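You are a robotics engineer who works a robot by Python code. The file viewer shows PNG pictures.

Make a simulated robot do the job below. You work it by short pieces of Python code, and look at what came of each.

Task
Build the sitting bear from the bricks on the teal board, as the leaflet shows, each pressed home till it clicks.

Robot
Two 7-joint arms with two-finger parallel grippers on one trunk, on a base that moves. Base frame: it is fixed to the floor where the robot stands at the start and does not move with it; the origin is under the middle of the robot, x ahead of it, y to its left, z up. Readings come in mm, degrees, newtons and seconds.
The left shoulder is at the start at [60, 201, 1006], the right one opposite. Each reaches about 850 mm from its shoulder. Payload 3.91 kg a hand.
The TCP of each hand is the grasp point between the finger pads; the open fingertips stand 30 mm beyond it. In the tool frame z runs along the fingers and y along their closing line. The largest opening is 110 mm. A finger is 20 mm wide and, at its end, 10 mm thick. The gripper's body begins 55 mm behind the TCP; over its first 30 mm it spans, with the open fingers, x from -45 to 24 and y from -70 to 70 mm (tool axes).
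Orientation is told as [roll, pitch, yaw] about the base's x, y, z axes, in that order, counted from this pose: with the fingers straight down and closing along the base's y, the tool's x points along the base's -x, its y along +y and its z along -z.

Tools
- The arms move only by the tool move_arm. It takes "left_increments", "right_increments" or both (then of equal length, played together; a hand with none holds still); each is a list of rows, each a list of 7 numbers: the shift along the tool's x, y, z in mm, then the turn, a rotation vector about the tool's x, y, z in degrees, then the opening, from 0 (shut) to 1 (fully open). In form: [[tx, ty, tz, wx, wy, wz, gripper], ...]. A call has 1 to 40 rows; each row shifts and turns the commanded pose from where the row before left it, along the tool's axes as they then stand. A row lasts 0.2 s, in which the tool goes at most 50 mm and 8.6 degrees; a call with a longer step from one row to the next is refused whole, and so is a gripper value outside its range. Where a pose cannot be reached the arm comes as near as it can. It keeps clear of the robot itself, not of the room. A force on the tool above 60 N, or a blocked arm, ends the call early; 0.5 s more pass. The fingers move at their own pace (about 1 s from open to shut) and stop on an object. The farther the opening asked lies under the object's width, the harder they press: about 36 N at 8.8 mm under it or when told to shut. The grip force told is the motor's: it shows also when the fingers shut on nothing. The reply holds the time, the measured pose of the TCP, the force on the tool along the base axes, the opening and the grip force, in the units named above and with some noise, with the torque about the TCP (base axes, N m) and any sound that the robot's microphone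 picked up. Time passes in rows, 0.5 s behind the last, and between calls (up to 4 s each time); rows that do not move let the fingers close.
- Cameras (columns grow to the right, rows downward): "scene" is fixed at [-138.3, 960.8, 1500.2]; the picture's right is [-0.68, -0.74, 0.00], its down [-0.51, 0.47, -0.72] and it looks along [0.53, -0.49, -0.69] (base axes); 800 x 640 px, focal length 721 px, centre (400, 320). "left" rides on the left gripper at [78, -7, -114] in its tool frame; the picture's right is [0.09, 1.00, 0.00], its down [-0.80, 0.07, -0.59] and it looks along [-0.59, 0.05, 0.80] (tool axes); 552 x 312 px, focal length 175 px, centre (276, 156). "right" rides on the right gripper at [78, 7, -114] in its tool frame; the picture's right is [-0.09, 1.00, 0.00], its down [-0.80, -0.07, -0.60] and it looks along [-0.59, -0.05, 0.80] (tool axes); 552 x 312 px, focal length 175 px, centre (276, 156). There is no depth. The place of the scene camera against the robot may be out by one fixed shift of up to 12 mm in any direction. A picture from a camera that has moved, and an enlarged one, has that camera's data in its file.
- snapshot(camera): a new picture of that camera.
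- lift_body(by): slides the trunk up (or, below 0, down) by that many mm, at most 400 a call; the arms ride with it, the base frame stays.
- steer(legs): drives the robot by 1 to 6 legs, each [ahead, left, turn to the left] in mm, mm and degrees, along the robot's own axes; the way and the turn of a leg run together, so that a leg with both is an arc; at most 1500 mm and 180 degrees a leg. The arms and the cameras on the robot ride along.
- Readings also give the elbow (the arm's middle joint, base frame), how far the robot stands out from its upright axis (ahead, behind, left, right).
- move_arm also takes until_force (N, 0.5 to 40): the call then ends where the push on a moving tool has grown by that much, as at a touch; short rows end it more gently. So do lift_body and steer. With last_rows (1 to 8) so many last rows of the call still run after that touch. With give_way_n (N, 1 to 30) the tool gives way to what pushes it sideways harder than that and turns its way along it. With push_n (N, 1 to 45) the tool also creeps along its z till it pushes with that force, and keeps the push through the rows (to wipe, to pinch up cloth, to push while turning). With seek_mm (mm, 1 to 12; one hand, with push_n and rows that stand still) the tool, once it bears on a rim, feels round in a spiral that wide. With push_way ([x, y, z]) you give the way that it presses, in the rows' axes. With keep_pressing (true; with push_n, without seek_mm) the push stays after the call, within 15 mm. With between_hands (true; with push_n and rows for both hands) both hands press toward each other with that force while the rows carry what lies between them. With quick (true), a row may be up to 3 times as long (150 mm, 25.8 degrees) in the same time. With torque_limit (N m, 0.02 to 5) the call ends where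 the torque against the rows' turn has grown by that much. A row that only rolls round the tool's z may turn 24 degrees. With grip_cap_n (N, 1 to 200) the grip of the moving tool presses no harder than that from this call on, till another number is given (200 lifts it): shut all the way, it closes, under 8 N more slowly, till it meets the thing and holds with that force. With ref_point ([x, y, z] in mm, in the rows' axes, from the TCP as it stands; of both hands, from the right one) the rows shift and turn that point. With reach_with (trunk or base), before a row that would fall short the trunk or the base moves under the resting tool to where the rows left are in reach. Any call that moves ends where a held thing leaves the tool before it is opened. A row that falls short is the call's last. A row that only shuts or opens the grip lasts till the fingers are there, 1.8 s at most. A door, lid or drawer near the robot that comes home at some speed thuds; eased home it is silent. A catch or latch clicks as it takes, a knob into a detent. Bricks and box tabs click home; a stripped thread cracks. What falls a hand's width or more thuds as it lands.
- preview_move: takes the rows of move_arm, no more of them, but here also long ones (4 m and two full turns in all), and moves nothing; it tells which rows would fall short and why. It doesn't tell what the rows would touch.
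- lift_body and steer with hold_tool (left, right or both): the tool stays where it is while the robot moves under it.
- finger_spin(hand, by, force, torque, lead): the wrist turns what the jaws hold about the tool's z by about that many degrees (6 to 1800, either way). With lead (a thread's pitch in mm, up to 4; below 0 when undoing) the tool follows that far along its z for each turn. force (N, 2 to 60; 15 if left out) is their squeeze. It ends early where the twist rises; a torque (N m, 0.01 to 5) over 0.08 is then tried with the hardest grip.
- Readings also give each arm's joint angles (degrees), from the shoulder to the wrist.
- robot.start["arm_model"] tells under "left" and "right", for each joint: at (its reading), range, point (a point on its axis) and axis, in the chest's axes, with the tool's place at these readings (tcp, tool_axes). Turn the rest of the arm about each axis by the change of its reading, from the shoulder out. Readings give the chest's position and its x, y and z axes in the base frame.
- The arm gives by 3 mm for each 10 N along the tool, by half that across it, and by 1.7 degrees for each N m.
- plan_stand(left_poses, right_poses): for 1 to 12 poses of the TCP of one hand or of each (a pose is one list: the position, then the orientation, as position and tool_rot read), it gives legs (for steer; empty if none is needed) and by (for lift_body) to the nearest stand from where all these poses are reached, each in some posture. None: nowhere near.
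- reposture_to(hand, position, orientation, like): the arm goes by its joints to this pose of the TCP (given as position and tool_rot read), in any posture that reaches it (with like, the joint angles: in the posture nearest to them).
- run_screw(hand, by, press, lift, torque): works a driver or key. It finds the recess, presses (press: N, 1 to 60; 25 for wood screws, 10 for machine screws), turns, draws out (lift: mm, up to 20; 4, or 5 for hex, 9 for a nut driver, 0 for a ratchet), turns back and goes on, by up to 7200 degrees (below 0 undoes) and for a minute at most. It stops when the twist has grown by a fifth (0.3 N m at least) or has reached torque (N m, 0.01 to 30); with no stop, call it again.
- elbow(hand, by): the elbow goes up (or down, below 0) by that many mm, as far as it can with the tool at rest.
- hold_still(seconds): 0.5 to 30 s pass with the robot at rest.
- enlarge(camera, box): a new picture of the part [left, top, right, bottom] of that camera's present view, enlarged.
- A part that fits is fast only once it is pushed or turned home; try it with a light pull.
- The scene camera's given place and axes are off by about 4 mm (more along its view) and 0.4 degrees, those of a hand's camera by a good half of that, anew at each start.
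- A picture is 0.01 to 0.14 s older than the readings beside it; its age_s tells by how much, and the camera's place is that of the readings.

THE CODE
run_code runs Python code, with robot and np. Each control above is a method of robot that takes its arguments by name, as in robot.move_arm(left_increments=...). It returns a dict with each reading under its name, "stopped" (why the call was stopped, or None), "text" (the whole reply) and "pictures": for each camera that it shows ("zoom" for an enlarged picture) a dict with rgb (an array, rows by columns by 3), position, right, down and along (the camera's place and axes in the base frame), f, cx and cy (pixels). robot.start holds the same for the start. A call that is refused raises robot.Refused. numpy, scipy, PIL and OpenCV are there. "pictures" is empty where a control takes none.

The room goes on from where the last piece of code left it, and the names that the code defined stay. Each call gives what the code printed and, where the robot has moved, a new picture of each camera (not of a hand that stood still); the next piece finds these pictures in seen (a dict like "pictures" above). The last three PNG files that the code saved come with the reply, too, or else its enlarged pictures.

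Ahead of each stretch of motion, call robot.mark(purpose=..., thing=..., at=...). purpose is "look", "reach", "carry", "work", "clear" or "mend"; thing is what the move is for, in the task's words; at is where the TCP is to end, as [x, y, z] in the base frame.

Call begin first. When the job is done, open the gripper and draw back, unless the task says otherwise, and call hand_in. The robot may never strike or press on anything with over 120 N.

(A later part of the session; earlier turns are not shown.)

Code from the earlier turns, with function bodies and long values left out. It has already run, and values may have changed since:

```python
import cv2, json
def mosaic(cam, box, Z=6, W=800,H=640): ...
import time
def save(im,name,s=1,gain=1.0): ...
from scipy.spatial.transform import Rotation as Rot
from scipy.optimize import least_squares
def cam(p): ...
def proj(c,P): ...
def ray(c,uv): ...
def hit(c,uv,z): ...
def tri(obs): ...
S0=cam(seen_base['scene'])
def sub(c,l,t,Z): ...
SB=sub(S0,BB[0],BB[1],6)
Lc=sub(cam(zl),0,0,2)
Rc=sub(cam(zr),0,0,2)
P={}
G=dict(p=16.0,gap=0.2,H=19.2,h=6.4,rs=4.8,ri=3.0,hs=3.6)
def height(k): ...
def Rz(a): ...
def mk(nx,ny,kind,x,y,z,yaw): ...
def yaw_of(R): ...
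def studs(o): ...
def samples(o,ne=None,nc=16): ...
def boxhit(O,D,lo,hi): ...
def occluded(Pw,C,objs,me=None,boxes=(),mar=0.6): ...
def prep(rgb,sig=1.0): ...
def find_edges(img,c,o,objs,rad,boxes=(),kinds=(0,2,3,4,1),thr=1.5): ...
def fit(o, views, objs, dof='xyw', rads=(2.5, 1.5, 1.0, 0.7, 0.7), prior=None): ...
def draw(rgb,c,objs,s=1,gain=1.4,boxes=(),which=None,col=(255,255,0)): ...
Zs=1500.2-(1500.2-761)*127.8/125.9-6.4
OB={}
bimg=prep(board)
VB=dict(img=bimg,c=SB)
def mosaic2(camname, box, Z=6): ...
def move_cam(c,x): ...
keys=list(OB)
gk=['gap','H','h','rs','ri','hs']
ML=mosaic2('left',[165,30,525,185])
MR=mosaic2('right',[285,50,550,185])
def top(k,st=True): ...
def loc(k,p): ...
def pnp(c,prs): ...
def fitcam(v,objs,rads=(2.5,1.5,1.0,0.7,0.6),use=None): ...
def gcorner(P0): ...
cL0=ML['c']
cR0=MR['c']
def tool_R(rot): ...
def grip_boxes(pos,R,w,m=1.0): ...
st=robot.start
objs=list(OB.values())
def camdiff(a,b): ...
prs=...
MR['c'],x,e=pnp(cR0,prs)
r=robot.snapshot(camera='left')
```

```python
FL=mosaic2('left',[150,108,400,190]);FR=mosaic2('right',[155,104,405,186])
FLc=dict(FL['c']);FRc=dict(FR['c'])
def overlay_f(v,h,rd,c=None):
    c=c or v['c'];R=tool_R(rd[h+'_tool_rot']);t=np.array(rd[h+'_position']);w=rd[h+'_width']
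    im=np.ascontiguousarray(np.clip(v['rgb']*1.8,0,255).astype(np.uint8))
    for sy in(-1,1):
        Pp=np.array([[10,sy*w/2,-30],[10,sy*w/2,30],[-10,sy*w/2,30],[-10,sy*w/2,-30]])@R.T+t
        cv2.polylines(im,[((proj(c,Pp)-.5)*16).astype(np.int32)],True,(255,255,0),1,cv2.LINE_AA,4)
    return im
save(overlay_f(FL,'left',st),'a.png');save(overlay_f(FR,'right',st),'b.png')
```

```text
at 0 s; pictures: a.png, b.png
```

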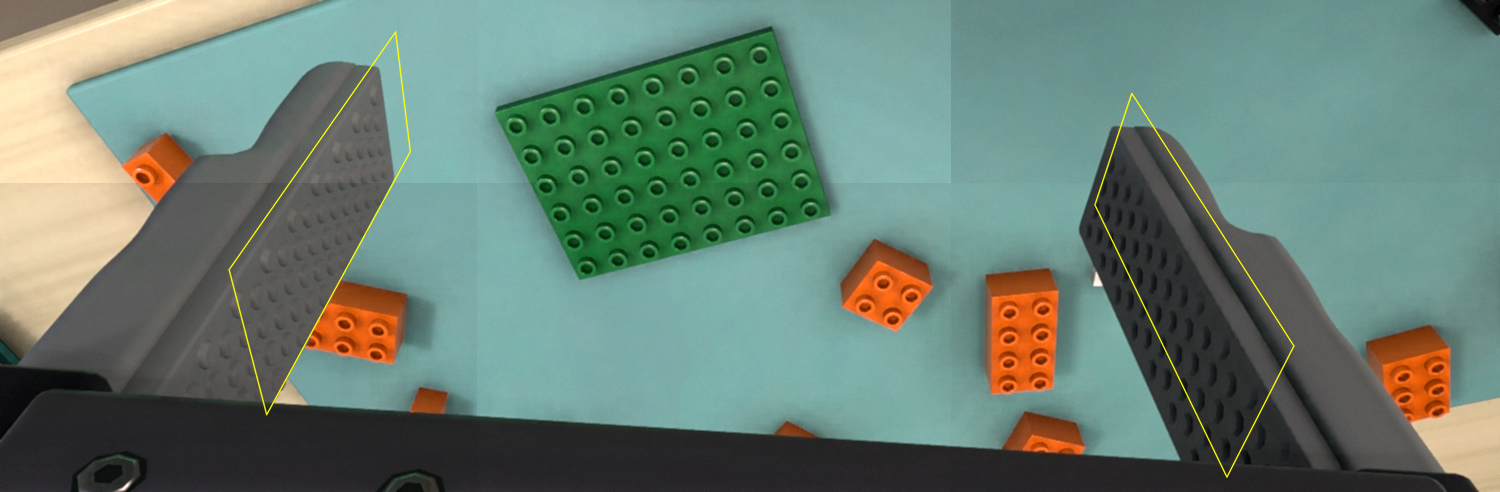

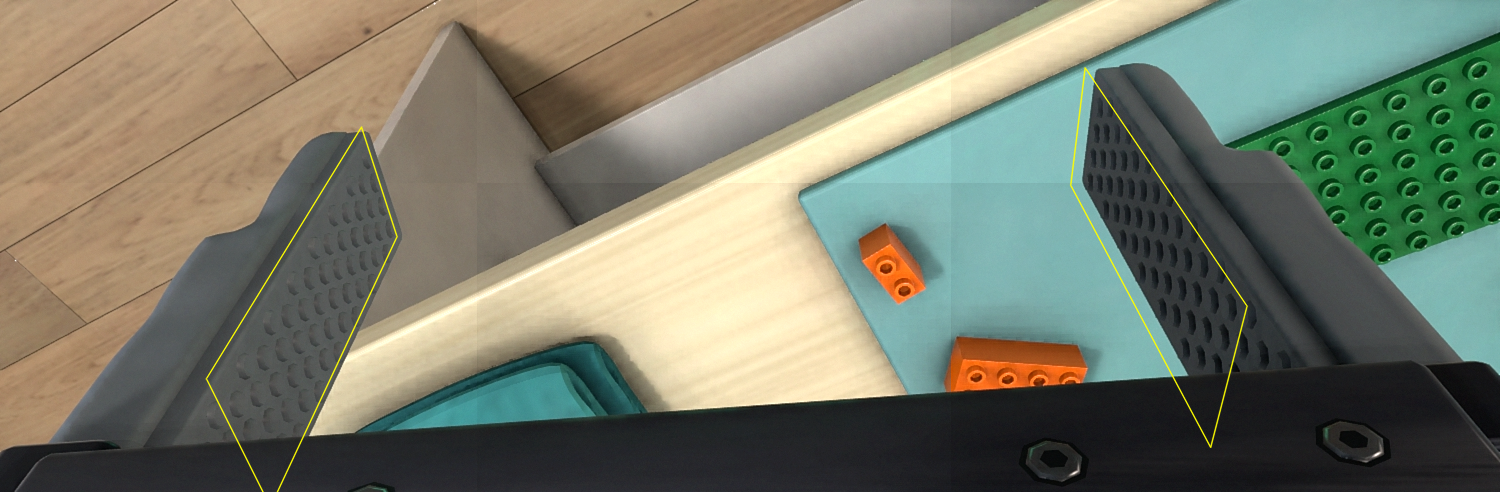

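```python
def gridcrop(rgb,l,t,w,h,s,gain=2.0,step=20):
    im=np.clip(rgb[t:t+h,l:l+w].astype(float)*gain,0,255).astype(np.uint8)
    im=np.ascontiguousarray(cv2.resize(im,None,fx=s,fy=s,interpolation=cv2.INTER_CUBIC))
    for x in range((l//step+1)*step,l+w,step):
        cv2.line(im,((x-l)*s,0),((x-l)*s,8),(255,255,0),1);cv2.putText(im,str(x),((x-l)*s-12,20),0,0.35,(255,255,0),1)
    for y in range((t//step+1)*step,t+h,step):
        cv2.line(im,(0,(y-t)*s),(8,(y-t)*s),(255,255,0),1);cv2.putText(im,str(y),(10,(y-t)*s+4),0,0.35,(255,255,0),1)
    return im
save(np.hstack([gridcrop(FL['rgb'],240,40,200,220,4),gridcrop(FL['rgb'],1040,100,200,220,4)]),'a.png')
save(np.hstack([gridcrop(FR['rgb'],240,100,200,220,4),gridcrop(FR['rgb'],1040,40,200,220,4)]),'b.png')
```

```text
at 0 s; pictures: a.png, b.png
```

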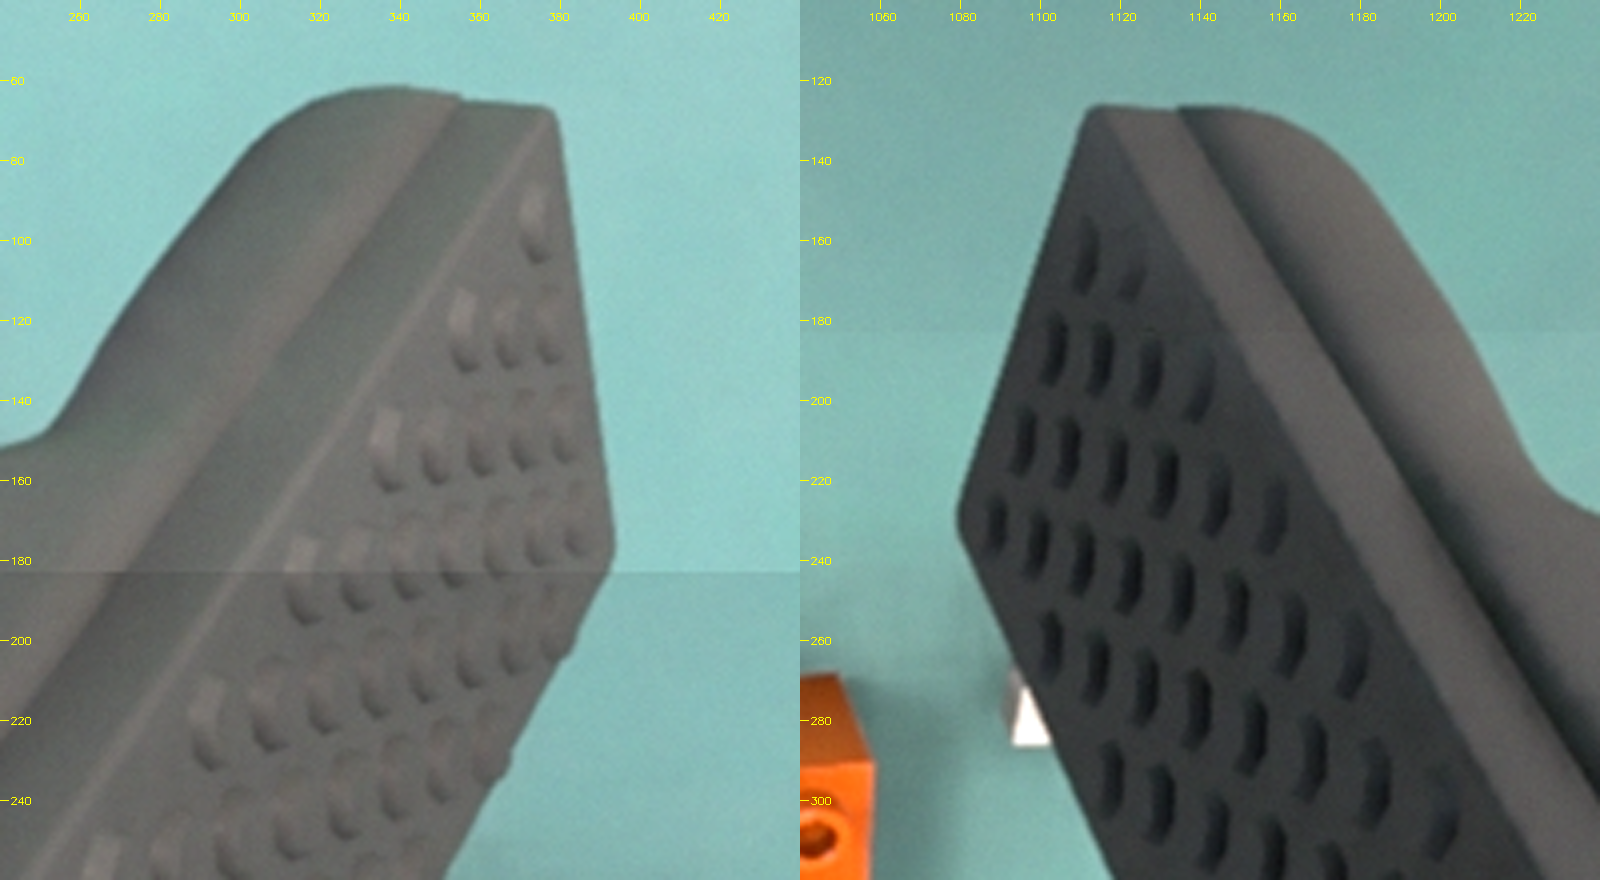

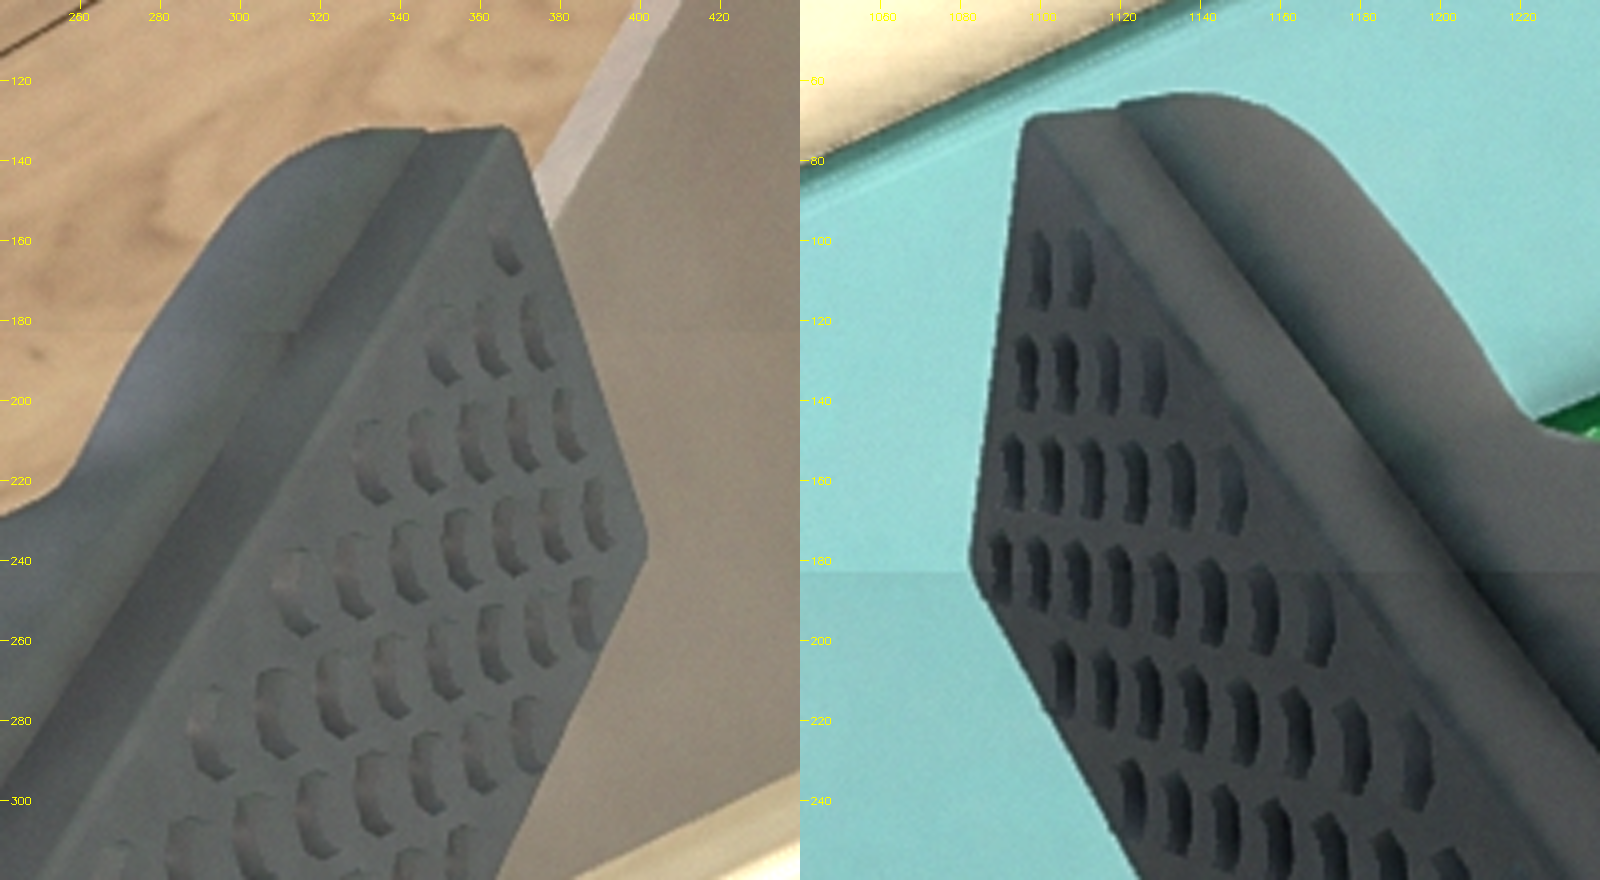

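```python
def rel(c,pos,R): # camera in tool frame
    d=dict(c);d['R']=c['R']@R;d['t']=R.T@(c['t']-pos);return d
def absc(c,pos,R):
    d=dict(c);d['R']=c['R']@R.T;d['t']=R@c['t']+pos;return d
MOUNT={};GIVEN={}
for h,c,cs in(('left',FLc,[(379.3,66.5),(394.3,179),(1112.3,126),(1078.5,230.5)]),('right',FRc,[(368.3,131.5),(403,235.8),(1095.8,69),(1082.3,183)])):
    c0=rel(c,np.array(st[h+'_position']),tool_R(st[h+'_tool_rot']));GIVEN[h]=c0
    def res(x):
        a=10+x[6];Pp=np.array([[a,-55.1,30],[-a,-55.1,30],[a,55.1,30],[-a,55.1,30]])
        return np.r_[(proj(move_cam(c0,x),Pp)-cs).ravel()/0.7,x[:3]/4,x[3:6]/0.25]
    s=least_squares(res,np.zeros(7));MOUNT[h]=move_cam(c0,s.x);print(h,s.x.round(2),s.fun[:8].round(1),MOUNT[h]['t'].round(2))
TL=absc(MOUNT['left'],np.array(st['left_position']),tool_R(st['left_tool_rot']));TR=absc(MOUNT['right'],np.array(st['right_position']),tool_R(st['right_tool_rot']))
print(camdiff(ML['c'],TL),camdiff(MR['c'],TR),np.linalg.norm(TL['t']-TR['t']))
```

```text
left [ 3.96  2.15  2.32 -0.07  0.06  0.02 -0.43] [-0.1  0.1  0.1 -0.2  0.1 -0.1 -0.1  0.1] [  79.56   -5.45 -113.26]
right [-0.16 -0.88  0.63  0.05  0.    0.22 -0.41] [ 0.4 -0.6 -0.4  0.7  0.5  0.5 -0.5 -0.6] [  77.64    6.32 -116.03]
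(array([ 5.19, -8.97, -2.46]), array([-0.04, -0.27, -0.24])) (array([ 4.74, -7.36, -2.88]), array([-0.2 ,  0.16, -0.37])) 296.91091064888604
at 0 s; pictures: none, as the robot has not moved
```

```python
mid_m=(ML['c']['t']+MR['c']['t'])/2;mid_t=(TL['t']+TR['t'])/2
def apply_T(Q,a,b):
    for o in OB.values(): o['R']=Q@o['R'];o['t']=Q@(o['t']-a)+b
    for v in (VB,ML,MR):
        c=dict(v['c']);c['R']=c['R']@Q.T;c['t']=Q@(c['t']-a)+b;v['c']=c
apply_T(Rz(0.3),mid_m,mid_t)
ZB=OB['G']['t'][2]
SC=dict(VB['c']);SC.update(f=720.6,cx=400,cy=320)
print(ZB,camdiff(SC,S0))
for k,o in OB.items(): print(k,o['t'].round(1),round(yaw_of(o['R']),1))
for k,uv,z in [('edge1',(605,113),ZB-5),('edge2',(338,638),ZB-5),('leg',(545,348),0),('leafL',(205,298),ZB-5),('leafR',(333,169),ZB-5)]: print(k,hit(SC,uv,z).round(0))
# leaflet top corners: vertical plane through bottom corners, normal to the bottom edge
a=hit(SC,(205.5,299),ZB-5);b=hit(SC,(333,169.5),ZB-5);e=(b-a)/np.linalg.norm(b-a)
for p0,uv in((a,(81.5,129.3)),(b,(249.5,21.8))):
    d=ray(SC,uv);print('top',(SC['t']+d*((p0-SC['t'])@e)/(d@e)).round(0))
CR=dict(MR['c']);CR.update(f=174.6,cx=276,cy=156);CL=dict(ML['c']);CL.update(f=174.6,cx=276,cy=156)
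for z in(50,200,300): print(z,[hit(CR,u,z).round(0) for u in[(235,34),(300,30),(210,15)]],[hit(SC,u,z).round(0) for u in[(570,490),(650,410),(680,403)]])
print('box',[hit(CR,u,0).round(0) for u in [(370,63),(290,100)]])
z=robot.enlarge(camera='right',box=[150,0,552,160])
z=robot.enlarge(camera='left',box=[50,0,400,160])
```

```text
746.1161310601975 (array([-8.03,  2.06,  0.71]), array([ 0.18, -0.09,  0.3 ]))
O24a [786.3 224.6 746.1] 154.3
W23 [745.9 285.8 746.1] -75.0
W22 [711.5 229.4 746.1] -78.3
O12a [678.  272.3 746.1] -158.6
O12b [658.5 193.  746.1] 169.4
O24b [588.9 154.8 746.1] -100.3
O12c [513.6  92.  746.1] -147.8
O23a [674.3 400.7 746.1] -120.1
O22a [648.6 529.6 746.1] -101.5
O24c [568.8 497.6 746.1] -167.6
O22b [545.5 425.2 746.1] 156.0
BLUE [608.  631.5 746.1] 174.2
WT1 [521.7 541.7 746.1] -173.1
O22c [343.4 443.  746.1] -156.7
O23b [580.2 706.7 746.1] -153.4
O24d [497.2 753.6 746.1] -174.9
WT2 [545.6 816.7 746.1] -171.0
KP1 [382.4 650.6 746.1] -120.3
O12d [453.8 852.9 746.1] 140.0
KP2 [247.8 651.3 746.1] -90.5
KT [398.9 879.7 746.1] -110.3
OP [272.  815.9 746.1] 145.2
G [490.  316.6 746.1] 112.3
edge1 [ 623. -340.  741.]
edge2 [132. 800. 741.]
leg [ 647. -322.    0.]
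leafL [688. 622. 741.]
leafR [847. 237. 741.]
top [ 823.  680. 1002.]
top [ 982.  295. 1003.]
50 [array([ 235., -182.,   50.]), array([250., 160.,  50.]), array([ 147., -289.,   50.])] [array([286.,  38.,  50.]), array([ 296., -305.,   50.]), array([ 257., -382.,   50.])]
200 [array([ 235., -152.,  200.]), array([247., 144., 200.]), array([ 158., -245.,  200.])] [array([241., 134., 200.]), array([ 250., -174.,  200.]), array([ 215., -243.,  200.])]
300 [array([ 234., -132.,  300.]), array([245., 134., 300.]), array([ 165., -215.,  300.])] [array([211., 197., 300.]), array([220., -86., 300.]), array([ 187., -150.,  300.])]
box [array([450., 580.,   0.]), array([629.,  94.,   0.])]
at 0 s; pictures: 074_zoom.png, 075_zoom.png
```

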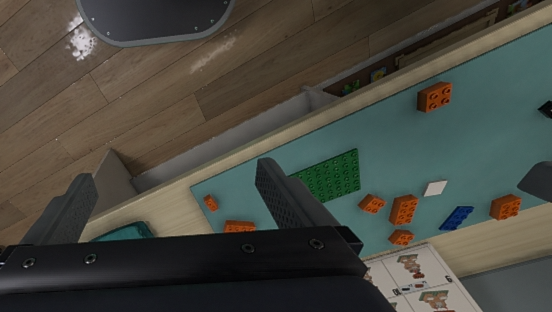

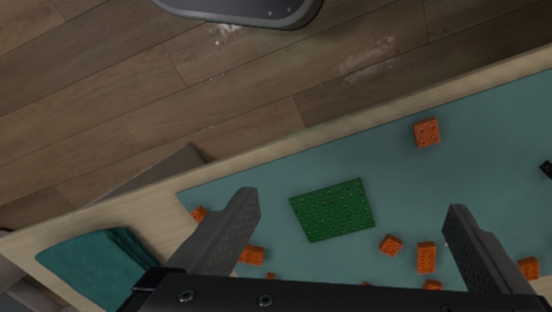

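```python
AM=st['arm_model']
def fk(h,q,full=False):
    m=AM[h];R=np.eye(3);t=np.zeros(3);ax=[];pt=[]
    for i in range(7):
        a=np.array(m['axis'][i]);a/=np.linalg.norm(a);p=np.array(m['point'][i])
        ax.append(R@a);pt.append(R@p+t)
        Q=Rot.from_rotvec(a*np.radians(q[i]-m['at'][i])).as_matrix()
        t=t+R@(p-Q@p);R=R@Q
    T=R@np.array(m['tcp'])+t;Rt=R@np.array(m['tool_axes']).T
    return (T,Rt,np.array(ax),np.array(pt)) if full else (T,Rt)
def ik(h,p,R,q0,it=60):
    q=np.array(q0,float);rg=np.array(AM[h]['range'])
    for _ in range(it):
        T,Rt,ax,pt=fk(h,q,True)
        e=np.r_[p-T,200*Rot.from_matrix(R@Rt.T).as_rotvec()]
        if np.linalg.norm(e)<0.05: break
        J=np.vstack([np.cross(ax,T-pt).T,200*ax.T])
        dq=np.degrees(J.T@np.linalg.solve(J@J.T+100*np.eye(6),e))
        q=np.clip(q+dq/max(1,np.abs(dq).max()/8),rg[:,0]+1,rg[:,1]-1)
    return q,np.linalg.norm(e)
def Rtool(yaw): return Rz(yaw)@np.diag([-1.,1,-1])
TH=22.3;NV=Rz(TH)[:,0];LV=Rz(TH)[:,1]
def tochest(p,n,l,zc=1005): return Rz(-TH)@(np.array(p)-n*NV-l*LV)-[0,0,zc]
for n,l in((180,235),(200,235)):
    print('stand',n,l,(n*NV+l*LV).round())
    for k,o in OB.items():
        s=f"{k:5s} n={o['t']@NV:.0f} l={o['t']@LV:.0f} yawrel={(yaw_of(o['R'])-TH+90)%180-90:.0f}"
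        for h in('left','right'):
            p=tochest(o['t']+[0,0,33],n,l);q0=AM['left']['at'] if h=='left' else np.array(AM['left']['at'])*[-1,-1,-1,1,-1,1,-1]
            q,e=ik(h,p,Rtool(0),AM[h]['at'])
            s+=f" | {h[0]} e={e:.0f} "+str(q.round().astype(int))
        if n==180: print(s)
```

```text
stand 180 235 [ 77. 286.   0.]
O24a  n=813 l=-91 yawrel=-48 | l e=399 [-54 117  11   3 -36 114 -11] | r e=0 [  5  65 -18  51  -4  61 -10]
W23   n=799 l=-19 yawrel=83 | l e=322 [-45 117  13   3 -33 114   7] | r e=0 [ -3  63 -17  60  -6  57  -2]
W22   n=745 l=-58 yawrel=79 | l e=295 [-50 117  15   3 -33 114  17] | r e=0 [ -1  54 -19  75  -6  48  -6]
O12a  n=731 l=-5 yawrel=-1 | l e=92 [-41 109  17   3 -31  92  39] | r e=0 [ -6  54 -18  81  -7  45   1]
O12b  n=683 l=-71 yawrel=-33 | l e=168 [-50 115  19   3 -32  98  42] | r e=0 [  0  47 -20  91  -8  40  -7]
O24b  n=604 l=-80 yawrel=57 | l e=0 [-48  96  20  27 -34  76  63] | r e=0 [  0  38 -23 108 -11  30  -8]
O12c  n=510 l=-110 yawrel=10 | l e=0 [-54  92  22  41 -35  70  76] | r e=0 [  5  29 -27 124 -14  20 -15]
O23a  n=776 l=115 yawrel=38 | l e=0 [-25  87  12  31 -32  74  39] | r e=0 [-16  64 -16  67  -7  53  13]
O22a  n=801 l=244 yawrel=56 | l e=0 [-14  76   9  48 -31  66  31] | r e=0 [-24  78 -14  45  -6  65  23]
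O24c  n=715 l=245 yawrel=-10 | l e=0 [-15  64   8  76 -34  53  43] | r e=0 [-30  66 -14  73  -7  49  28]
O22b  n=666 l=186 yawrel=-46 | l e=0 [-21  64  10  81 -36  51  54] | r e=0 [-29  57 -16  91  -9  40  26]
BLUE  n=802 l=354 yawrel=-28 | l e=0 [ -4  67   6  58 -29  61  22] | r e=0 [-28  98 -13   8  -5  84  30]
WT1   n=688 l=303 yawrel=-15 | l e=0 [-10  57   6  88 -35  47  41] | r e=0 [-36  69 -13  72  -6  50  35]
O22c  n=486 l=280 yawrel=1 | l e=0 [-25  46   5 127 -52  27  79] | r e=0 [-53  55 -13 115  -8  26  52]
O23b  n=805 l=434 yawrel=4 | l e=0 [  2  64   4  59 -27  60  14] | r e=287 [-29 117 -13   3  -5 114  32]
O24d  n=746 l=509 yawrel=-17 | l e=0 [  9  53   1  76 -27  51   8] | r e=270 [-36 117 -12   3  -5 114  40]
WT2   n=815 l=549 yawrel=-13 | l e=0 [ 12  64   1  51 -23  63  -1] | r e=363 [-28 117 -13   3  -6 114  35]
KP1   n=601 l=457 yawrel=37 | l e=0 [  3  39  -2 112 -37  32  28] | r e=0 [-52  78 -10  62  -4  56  52]
O12d  n=743 l=617 yawrel=-62 | l e=0 [ 18  53  -2  69 -22  54  -7] | r e=344 [-36 117 -12   3  -5 114  43]
KP2   n=476 l=509 yawrel=67 | l e=0 [  7  27 -12 135 -50  18  30] | r e=0 [-66  77  -7  70  -2  51  65]
KT    n=703 l=663 yawrel=47 | l e=0 [ 23  48  -4  75 -20  50 -14] | r e=345 [-40 117 -11   3  -5 114  48]
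OP    n=561 l=652 yawrel=-57 | l e=0 [ 26  32  -9 107 -23  32 -15] | r e=234 [-56 117  -8   3  -3 114  61]
G     n=573 l=107 yawrel=90 | l e=0 [-32  66  14  88 -39  48  71] | r e=0 [-27  45 -20 116 -14  25  24]
stand 200 235 [ 96. 293.   0.]
at 0 s; pictures: none, as the robot has not moved
```

```python
goal=np.array([79.,286.]);d=goal-np.array(st['robot x, y, heading'][:2]);th=np.radians(TH)
al=Rz(-TH/2)[:2,:2]@d*(th/2)/np.sin(th/2);print(al)
hp=Rz(TH)@np.array(st['right_position'])+[goal[0],goal[1],0]
robot.mark(purpose='reach',thing='bricks on the teal board',at=[float(v) for v in hp.round()])
RD=robot.steer(legs=[[float(al[0]),float(al[1]),TH]])
print(RD['text'])
```

```text
[135.4176374  265.53148236]
time_s: 2.4
left_position: [251.6, 736.9, 1054.0]
left_tool_rot: [-0.1, 0.1, 22.6]
left_wrist_force: [-0.2, -0.8, 0.8]
left_wrist_torque: [-0.01, -0.02, -0.01]
left_width: 110.3
left_gripper_force: 0.1
left_joint angles: [11.1, -6.3, 1.5, 105.3, -20.0, 78.3, -5.9]
left_elbow: [-18.4, 589.6, 1326.2]
right_position: [350.5, 444.5, 1057.0]
right_tool_rot: [-0.2, 0.1, 22.7]
right_wrist_force: [0.2, 0.3, 0.1]
right_wrist_torque: [0.01, 0.0, 0.01]
right_width: 109.9
right_gripper_force: 0.0
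right_joint angles: [-61.6, 21.8, -13.0, 98.1, -8.5, 76.1, 52.0]
right_elbow: [269.2, 147.5, 1339.7]
trunk travel left (down, up): [-450.0, 140.0]
robot x, y, heading: [82.4, 291.6, 22.7]
stands out: [373.0, 287.0, 412.0, 295.0]
chest position: [81.3, 295.2, 1005.3]
chest axes: [[0.9233, 0.3841, -0.0011], [-0.3841, 0.9233, -0.0011], [0.0006, 0.0014, 1.0]]
at 2 s; pictures: scene, right, left
```

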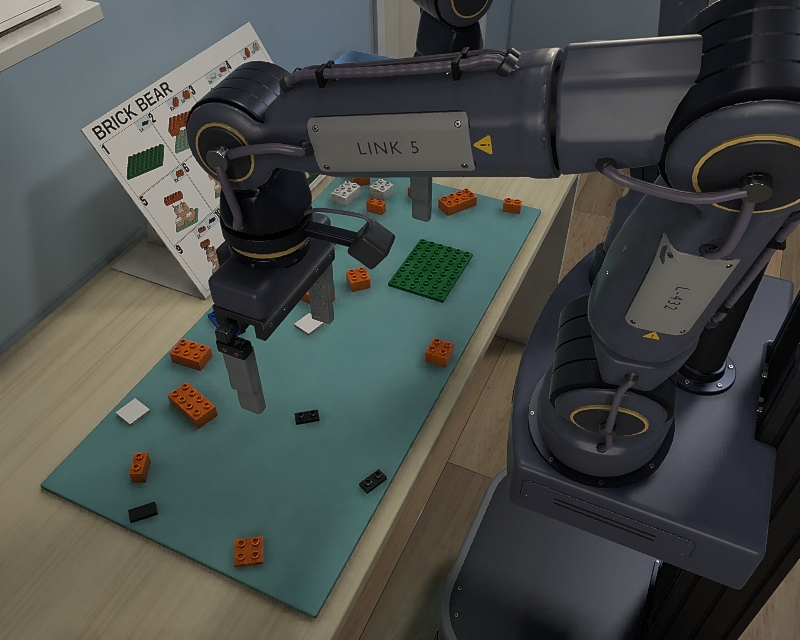

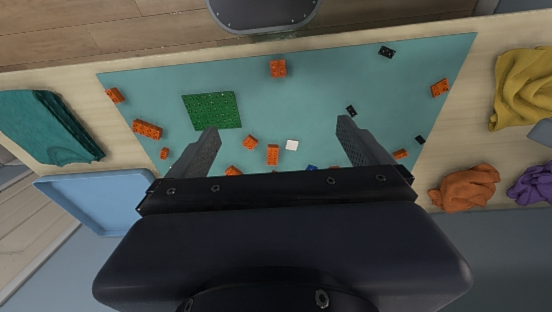

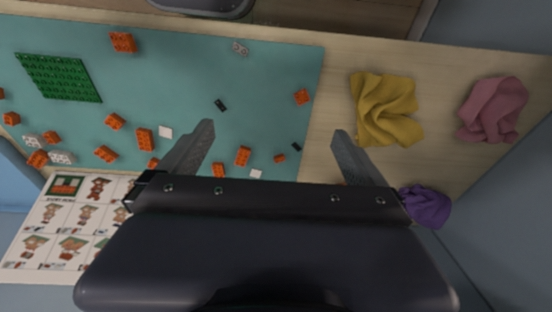

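```python
def pose(h,rd=None):
    rd=rd or RD
    return np.array(rd[h+'_position'],float),tool_R(rd[h+'_tool_rot'])
def fullcam(c): d=dict(c);d.update(f=174.6,cx=276.,cy=156.);return d
def handcam(h,rd=None): return fullcam(absc(MOUNT[h],*pose(h,rd)))
def handboxes(h,c,w,m=1.0):
    R=c['R'].T@MOUNT[h]['R'];t=c['t']-R@MOUNT[h]['t']
    return [(R,t,[-10-m,w/2-m,-60],[10+m,w/2+10+m,30+m]),(R,t,[-10-m,-w/2-10-m,-60],[10+m,-w/2+m,30+m]),
            (R,t,[-11-m,w/2-m,-60],[11+m,w/2+16+m,8]),(R,t,[-11-m,-w/2-16-m,-60],[11+m,-w/2+m,8]),(R,t,[-45,-72,-90],[20+m,72,-55+m])]
def toolfromcam(h,c):
    R=c['R'].T@MOUNT[h]['R'];return c['t']-R@MOUNT[h]['t'],R
def view(h,box,c0=None):
    v=mosaic2(h,box);c0=c0 or handcam(h)
    v['given']=v['c'];c=dict(v['c']);c['R']=c0['R'];c['t']=c0['t'];v['c']=c
    v['boxes']=handboxes(h,c,RD[h+'_width']);v['h']=h;v['pose']=pose(h);v['w']=RD[h+'_width']
    return v
objs=list(OB.values())
V1L=view('left',[0,25,320,180]);V1R=view('right',[100,40,460,175])
print(np.array([c['t'] for c in V1L['cs']]).std(0), V1L['given']['t'],cam(RD['pictures']['left'])['t'])
for h in('left','right'):
    print(rel(cam(RD['pictures'][h]),*pose(h))['t'],GIVEN[h]['t'])
save(draw(V1L['rgb'],V1L['c'],objs,boxes=V1L['boxes']),'a.png',0.8)
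save(draw(V1R['rgb'],V1R['c'],objs,boxes=V1R['boxes']),'b.png',0.8)
```

```text
Traceback (most recent call last):
  File "code19", line 20, in <module>
    print(np.array([c['t'] for c in V1L['cs']]).std(0), V1L['given']['t'],cam(RD['pictures']['left'])['t'])
                                                                              ~~~~~~~~~~~~~~^^^^^^^^
KeyError: 'left'
at 2 s; pictures: 103_zoom.png, 104_zoom.png, 105_zoom.png
```

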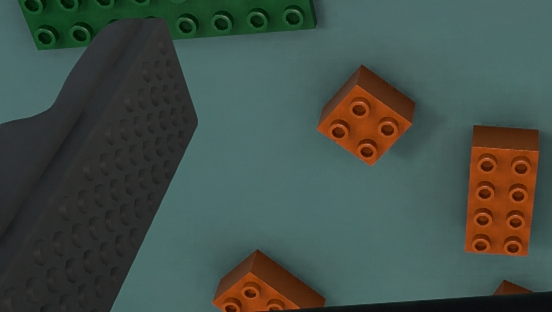

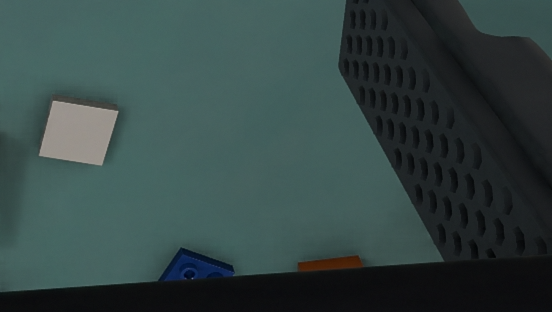

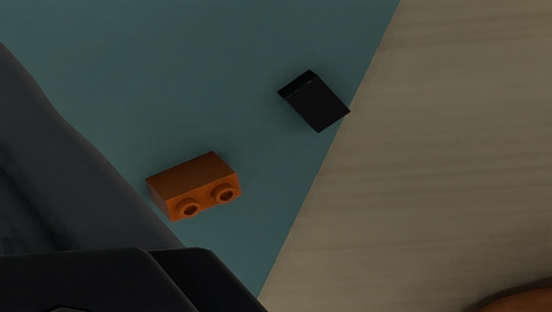

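```python
print(np.array([c['t'] for c in V1L['cs']]).std(0), V1L['given']['t'],cam(seen['left'])['t'])
for h,v in(('left',V1L),('right',V1R)):
    a=rel(v['given'],*pose(h));print(a['t'],GIVEN[h]['t'],camdiff(a,GIVEN[h]))
save(draw(V1L['rgb'],V1L['c'],objs,boxes=V1L['boxes']),'a.png',0.8)
save(draw(V1R['rgb'],V1R['c'],objs,boxes=V1R['boxes']),'b.png',0.8)
```

```text
[5.68434189e-14 2.27373675e-13 2.27373675e-13] [ 184.6  698.6 1167.3] [ 184.6  698.6 1167.3]
[  76.77122448   -9.8086622  -113.14923437] [  75.60181965   -7.59828362 -115.58166356] (array([ 1.17, -2.21,  2.43]), array([-0.13,  0.07, -0.02]))
[  78.02478442    6.34842664 -116.48686834] [  77.80373616    7.2        -116.66438462] (array([ 0.22, -0.85,  0.18]), array([-0.03,  0.06,  0.08]))
at 2 s; pictures: a.png, b.png
```

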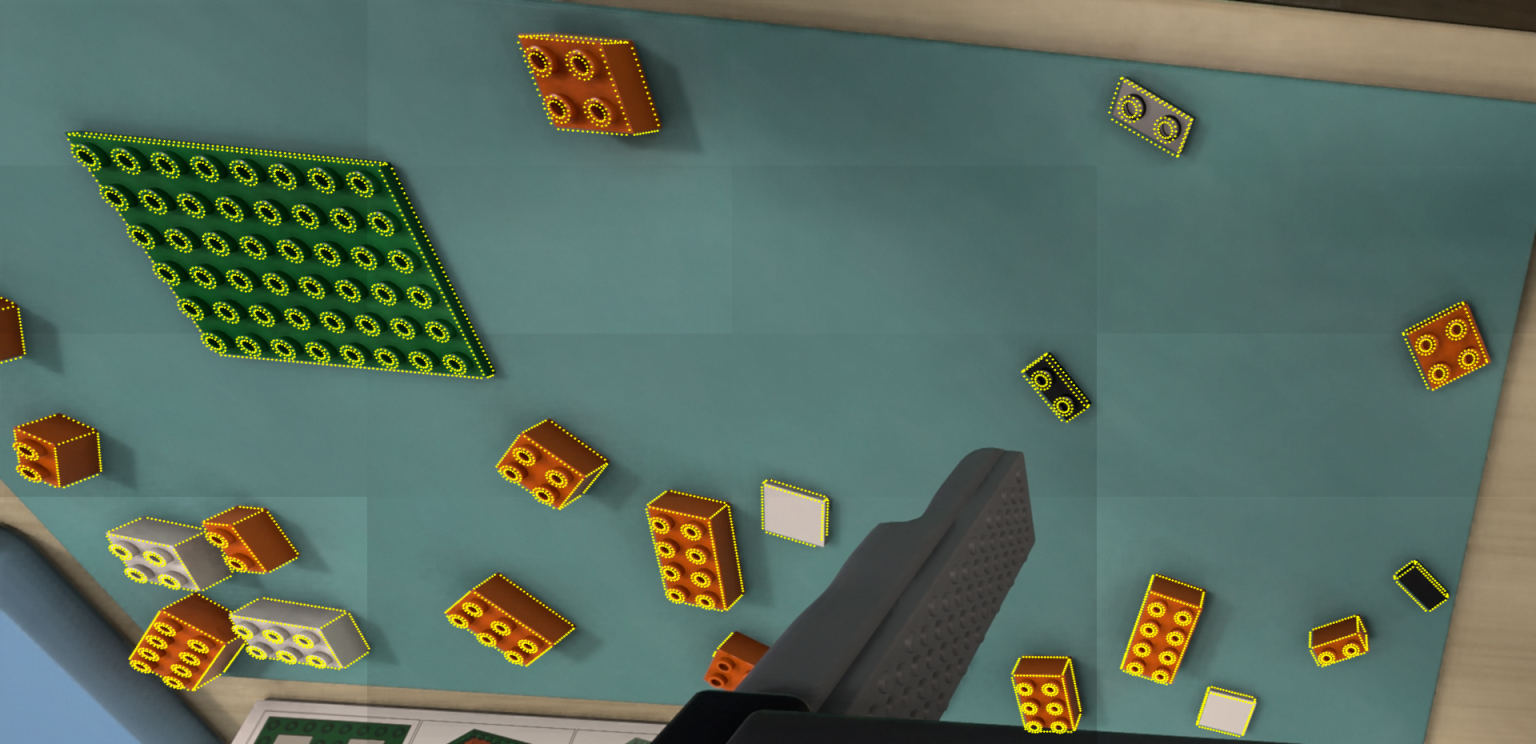

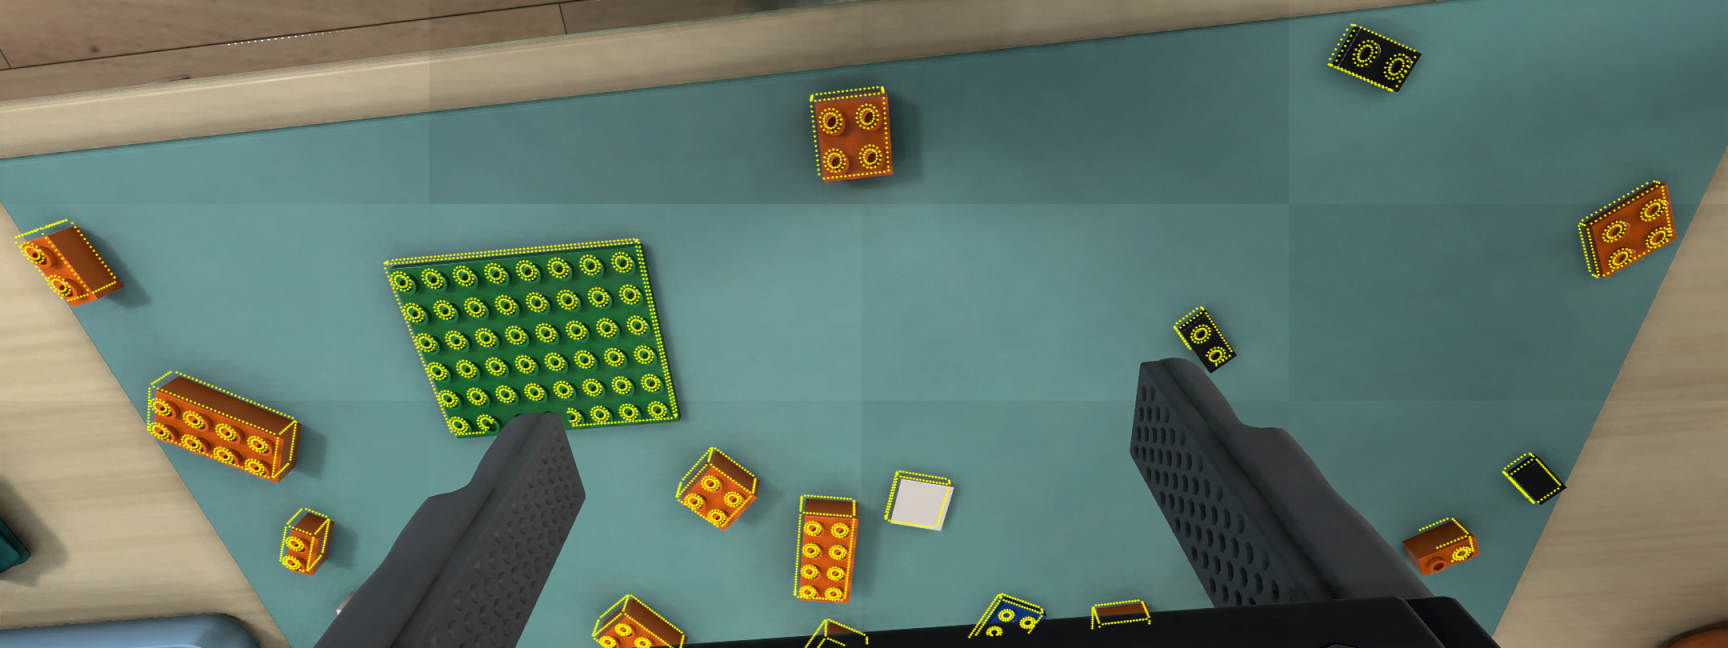

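```python
from scipy.sparse import lil_matrix
print(fitcam(V1L,objs,rads=(3,2,1.5,1,.7)),fitcam(V1R,objs,rads=(4,3,2,1.5,1,.7)))
for v,h in((ML,'left'),(MR,'right')): v['h']=h;v['pose']=pose(h,st);v['w']=110;
ML['given']=cL0;MR['given']=cR0
def bundle(views,keys,fixed_view=0,geom=True,rads=(1.0,0.7)):
    gk=['gap','H','h','rs','ri','hs'] if geom else []
    for rad in rads:
        objs=list(OB.values());obs=[]
        for vi,v in enumerate(views):
            if 'h' in v: v['boxes']=handboxes(v['h'],v['c'],v['w'])
            for ki,k in enumerate(keys):
                e=find_edges(v['img'],v['c'],OB[k],objs,rad,v.get('boxes',()))
                if len(e[0])>5: obs.append((vi,ki)+e)
        G0=dict(G);c0=[v['c'] for v in views];po=[(OB[k]['R'].copy(),OB[k]['t'].copy()) for k in keys]
        ng=len(gk);nv=len(views);N=ng+6*nv+3*len(keys)
        def app(x):
            for i,g in enumerate(gk): G[g]=G0[g]+x[i]
            for i,v in enumerate(views): v['c']=move_cam(c0[i],x[ng+6*i:ng+6*i+6])
            for i,k in enumerate(keys):
                d=x[ng+6*nv+3*i:][:3];OB[k]['R']=Rz(d[2])@po[i][0];OB[k]['t']=po[i][1]+[d[0],d[1],0]
        def res(x):
            app(x);S=[samples(OB[k])[0]@OB[k]['R'].T+OB[k]['t'] for k in keys];out=[]
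            for vi,ki,idx,E,n,w in obs:
                c=views[vi]['c'];sc=c['f']/((OB[keys[ki]]['t']-c['t'])@c['R'][2])
                out.append(((proj(c,S[ki][idx])-E)*n).sum(1)/sc*w)
            return np.concatenate(out+[x*0.02])
        s=least_squares(res,np.zeros(N),loss='cauchy',f_scale=0.15,max_nfev=12);app(s.x)
        print(np.median(np.abs(s.fun)).round(3),{k:round(float(v),2) for k,v in G.items()})
t0=time.time()
bundle([VB,ML,MR,V1L,V1R],keys);print(time.time()-t0)
for v in (ML,MR,V1L,V1R):
    t,R=toolfromcam(v['h'],v['c']);p,Rr=v['pose']
    print(v['h'],'tool vis-read',(t-p).round(2),np.degrees(Rot.from_matrix(R@Rr.T).as_rotvec()).round(2),'cam vis-given',camdiff(v['c'],v['given']))
```

```text
(5811, np.float64(0.14419033287095595)) (4237, np.float64(0.07750173482609612))
0.081 {'p': 16.0, 'gap': 0.61, 'H': 18.56, 'h': 5.77, 'rs': 4.6, 'ri': 2.82, 'hs': 4.29}
0.079 {'p': 16.0, 'gap': 0.61, 'H': 18.56, 'h': 5.77, 'rs': 4.6, 'ri': 2.82, 'hs': 4.3}
80.54857325553894
left tool vis-read [-0.08 -0.52  0.34] [-0.05 -0.28  0.04] cam vis-given (array([-4.59,  1.68, -2.36]), array([ 0.01, -0.21,  0.02]))
right tool vis-read [ 0.26  0.44 -0.69] [-0.19  0.19 -0.09] cam vis-given (array([ 0.81,  0.07, -1.09]), array([-0.24,  0.19, -0.31]))
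left tool vis-read [ 0.57 -2.09 -0.36] [ 0.17 -0.17  0.02] cam vis-given (array([-3.99,  0.49, -0.57]), array([ 0.12, -0.2 , -0.02]))
right tool vis-read [ 0.41 -1.38 -0.35] [-0.13  0.22 -0.21] cam vis-given (array([ 1.13, -0.71, -0.47]), array([-0.19,  0.13, -0.35]))
at 2 s; pictures: none, as the robot has not moved
```

```python
def shift_map(d):
    for o in OB.values(): o['t']=o['t']+d
    for v in (VB,ML,MR,V1L,V1R): v['c']=dict(v['c'],t=v['c']['t']+d)
shift_map(np.array([-0.5,1.7,0.35]));ZB=OB['G']['t'][2];print(ZB,OB['G']['t'],yaw_of(OB['G']['R']))
def tyaw(R): return yaw_of(R@np.diag([-1.,1,-1]))
def wrap(a,m=360): return (a+m/2)%m-m/2
def dense(p0,R0,wps,blend):
    # polyline with rounded corners; orientation runs over the span that each waypoint gives
    pts=[np.array(p0,float)]+[np.array(w,float) for w in wps]
    out=[pts[0]]
    for i in range(1,len(pts)-1):
        a,b,c=pts[i-1],pts[i],pts[i+1];l1=np.linalg.norm(b-a);l2=np.linalg.norm(c-b)
        r1=min(blend,l1*(0.5 if i>1 else 0.6));r2=min(blend,l2*(0.5 if i<len(pts)-2 else 0.6))
        A=b+(a-b)/max(l1,1e-9)*r1;C=b+(c-b)/max(l2,1e-9)*r2
        for s in np.linspace(0,1,20): out.append((1-s)**2*A+2*s*(1-s)*b+s*s*C)
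    out.append(pts[-1]);out=np.array(out)
    s=np.r_[0,np.cumsum(np.linalg.norm(np.diff(out,axis=0),axis=1)+1e-9)]
    S=np.linspace(0,s[-1],400)
    return np.c_[[np.interp(S,s,out[:,k]) for k in range(3)]].T,S
def plan(h,wps,R1=None,blend=50,vmax=44,wmax=7.8,acc=14,hold0=0,hold1=0,n=None,start=None,turn=None):
    p0,R0=start or CMD[h];R1=R0 if R1 is None else R1
    Pd,S=dense(p0,R0,wps,blend);L=S[-1]
    rv=Rot.from_matrix(R1@R0.T).as_rotvec()
    u=np.clip((S-hold0)/max(L-hold0-hold1,1e-6),0,1) if L>hold0+hold1+1e-3 else np.linspace(0,1,len(S))
    u=0.5*u+0.5*u*u*(3-2*u)
    if turn is not None:
        Rres=Rot.from_matrix(R1@(Rz(turn)@R0).T).as_rotvec();ang=abs(turn)+1
        Rf=lambda a:Rot.from_rotvec(Rres*a).as_matrix()@Rz(turn*a)@R0
    else:
        ang=np.degrees(np.linalg.norm(rv));Rf=lambda a:Rot.from_rotvec(rv*a).as_matrix()@R0
    ds=np.maximum(np.diff(S),np.diff(u)*ang*vmax/wmax)+1e-9;E=np.r_[0,np.cumsum(ds)]
    m=1
    while True:
        v=np.minimum(vmax,acc*np.minimum(np.arange(m)+0.7,np.arange(m)[::-1]+0.55))
        if v.sum()>=E[-1] and (n is None or m>=n): break
        m+=1
    e=np.cumsum(v)/v.sum()*E[-1]
    return [(np.array([np.interp(x,E,Pd[:,k]) for k in range(3)]),Rf(np.interp(x,E,u))) for x in e]
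def rows_of(h,ps,op,start=None):
    p,R=start or CMD[h];rows=[]
    ops=op if isinstance(op,(list,np.ndarray)) else [op]*len(ps)
    for (p1,R1),o in zip(ps,ops):
        rows.append([float(x) for x in np.r_[R.T@(p1-p),np.degrees(Rot.from_matrix(R.T@R1).as_rotvec()),np.clip(o/110.,0,1)]]);p,R=p1,R1
    return rows
CMD={h:pose(h) for h in('left','right')};OPEN={'left':110,'right':110};LOG=[]
def show(h):
    p,R=pose(h)
    print(h,RD['time_s'],'pos',p,'rot',RD[h+'_tool_rot'],'meas-cmd',(p-CMD[h][0]).round(2),np.degrees(Rot.from_matrix(R@CMD[h][1].T).as_rotvec()).round(2),'F',RD[h+'_wrist_force'],'T',RD[h+'_wrist_torque'],'w',RD[h+'_width'],'g',RD[h+'_gripper_force'])
KNOWN=('time_s','left_','right_','trunk','robot x','stands','chest')
def extra(r): 
    t=[l for l in r['text'].split('\n') if not l.startswith(KNOWN)]
    if t: print('   >>',' | '.join(t))
def run(paths,ops={},**kw):
    global RD
    n=max(len(p) for p in paths.values());a={}
    for h,ps in paths.items():
        op=ops.get(h,OPEN[h]);op=list(op) if isinstance(op,(list,np.ndarray)) else [op]*len(ps)
        op=op+[op[-1]]*(n-len(op));ps=list(ps)+[ps[-1]]*(n-len(ps))
        a[h+'_increments']=rows_of(h,ps,op);OPEN[h]=op[-1]
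    RD=robot.move_arm(**a,**kw);LOG.append({k:v for k,v in RD.items() if k!='pictures'})
    for h,ps in paths.items(): CMD[h]=ps[-1];show(h)
    if RD['stopped']: print('STOPPED',RD['stopped'])
    extra(RD)
    return RD
def preview(paths):
    r=robot.preview_move(**{h+'_increments':rows_of(h,ps,OPEN[h]) for h,ps in paths.items()});print(r['text'])
def L3(p): return [float(round(x,1)) for x in p]
UP=np.array([0,0,1.])
def grasp_pose(k,yaw_near,across='short',tip=7.0,off=0.0):
    o=OB[k];y=yaw_of(o['R'])+(0 if across=='short' else 90)
    y=yaw_near+wrap(y-yaw_near,90 if o['nx']==o['ny'] else 180)
    R=Rtool(y);return o['t']+UP*(tip+30)+R[:,0]*off,R
gR=grasp_pose('O24b',TH+57);gL=grasp_pose('O24d',TH-17)
print(gR[0],tyaw(gR[1]),gL[0],tyaw(gL[1]))
pR=plan('right',[gR[0]+UP*130,gR[0]+UP*32],gR[1],blend=150,hold1=20)
pL=plan('left',[gL[0]+UP*130,gL[0]+UP*32],gL[1],blend=150,hold1=20,n=len(pR))
print(len(pR),len(pL));preview({'left':pL,'right':pR})
```

```text
746.4661310601975 [489.45839657 318.41018039 746.46613106] 112.27582050443058
[588.35360406 156.65547575 783.46613106] 79.72916714265092 [496.78663767 755.25950856 783.46613106] 5.034822829561837
14 14
every row is in reach
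at 2 s; pictures: scene
```

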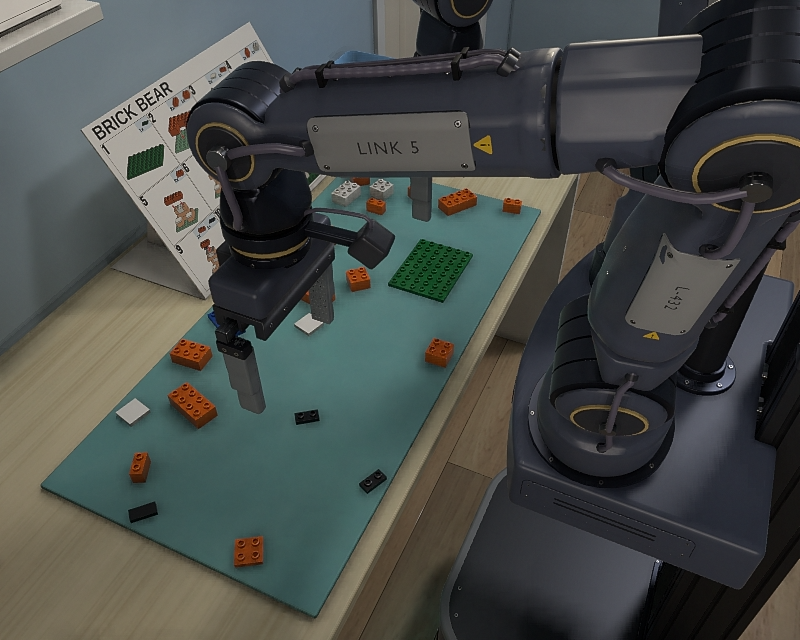

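```python
robot.mark(purpose='reach',thing='orange 2x4 bricks for the legs (step 2)',at=L3(pR[-1][0]))
run({'left':pL,'right':pR},{'left':46,'right':46})
def boxfor(c,objs_,mar=6,W=552,H=312):
    Pw=np.vstack([samples(o)[0]@o['R'].T+o['t'] for o in objs_]);u=proj(c,Pw[((Pw-c['t'])@c['R'][2])>20])
    l,t=np.floor(u.min(0)-mar);r,b=np.ceil(u.max(0)+mar)
    return [int(max(l,0)),int(max(t,0)),int(min(r,W)),int(min(b,190 if W==552 else H))]
V2R=view('right',[90,20,460,185]);V2L=view('left',[90,20,460,185])
objs=list(OB.values())
save(draw(V2L['rgb'],V2L['c'],objs,boxes=V2L['boxes']),'a.png',0.7)
save(draw(V2R['rgb'],V2R['c'],objs,boxes=V2R['boxes']),'b.png',0.7)
```

```text
left 6.3 pos [498.  753.  816.8] rot [0.1, 0.2, 5.4] meas-cmd [ 1.21 -2.26  1.33] [0.08 0.21 0.37] F [-0.3, 0.6, 0.1] T [0.01, -0.02, 0.0] w 45.9 g 0.0
right 6.3 pos [587.2 154.5 816.7] rot [0.0, -0.2, 79.4] meas-cmd [-1.15 -2.16  1.23] [ 0.2  -0.04 -0.33] F [-0.2, 0.1, -0.3] T [0.04, -0.03, 0.01] w 45.7 g 0.0
   >> left joints allow a turn about the tool's z of: [180.0, -230.0] | right joints allow a turn about the tool's z of: [300.0, -140.0]
at 6 s; pictures: scene, right, left, a.png, b.png
```

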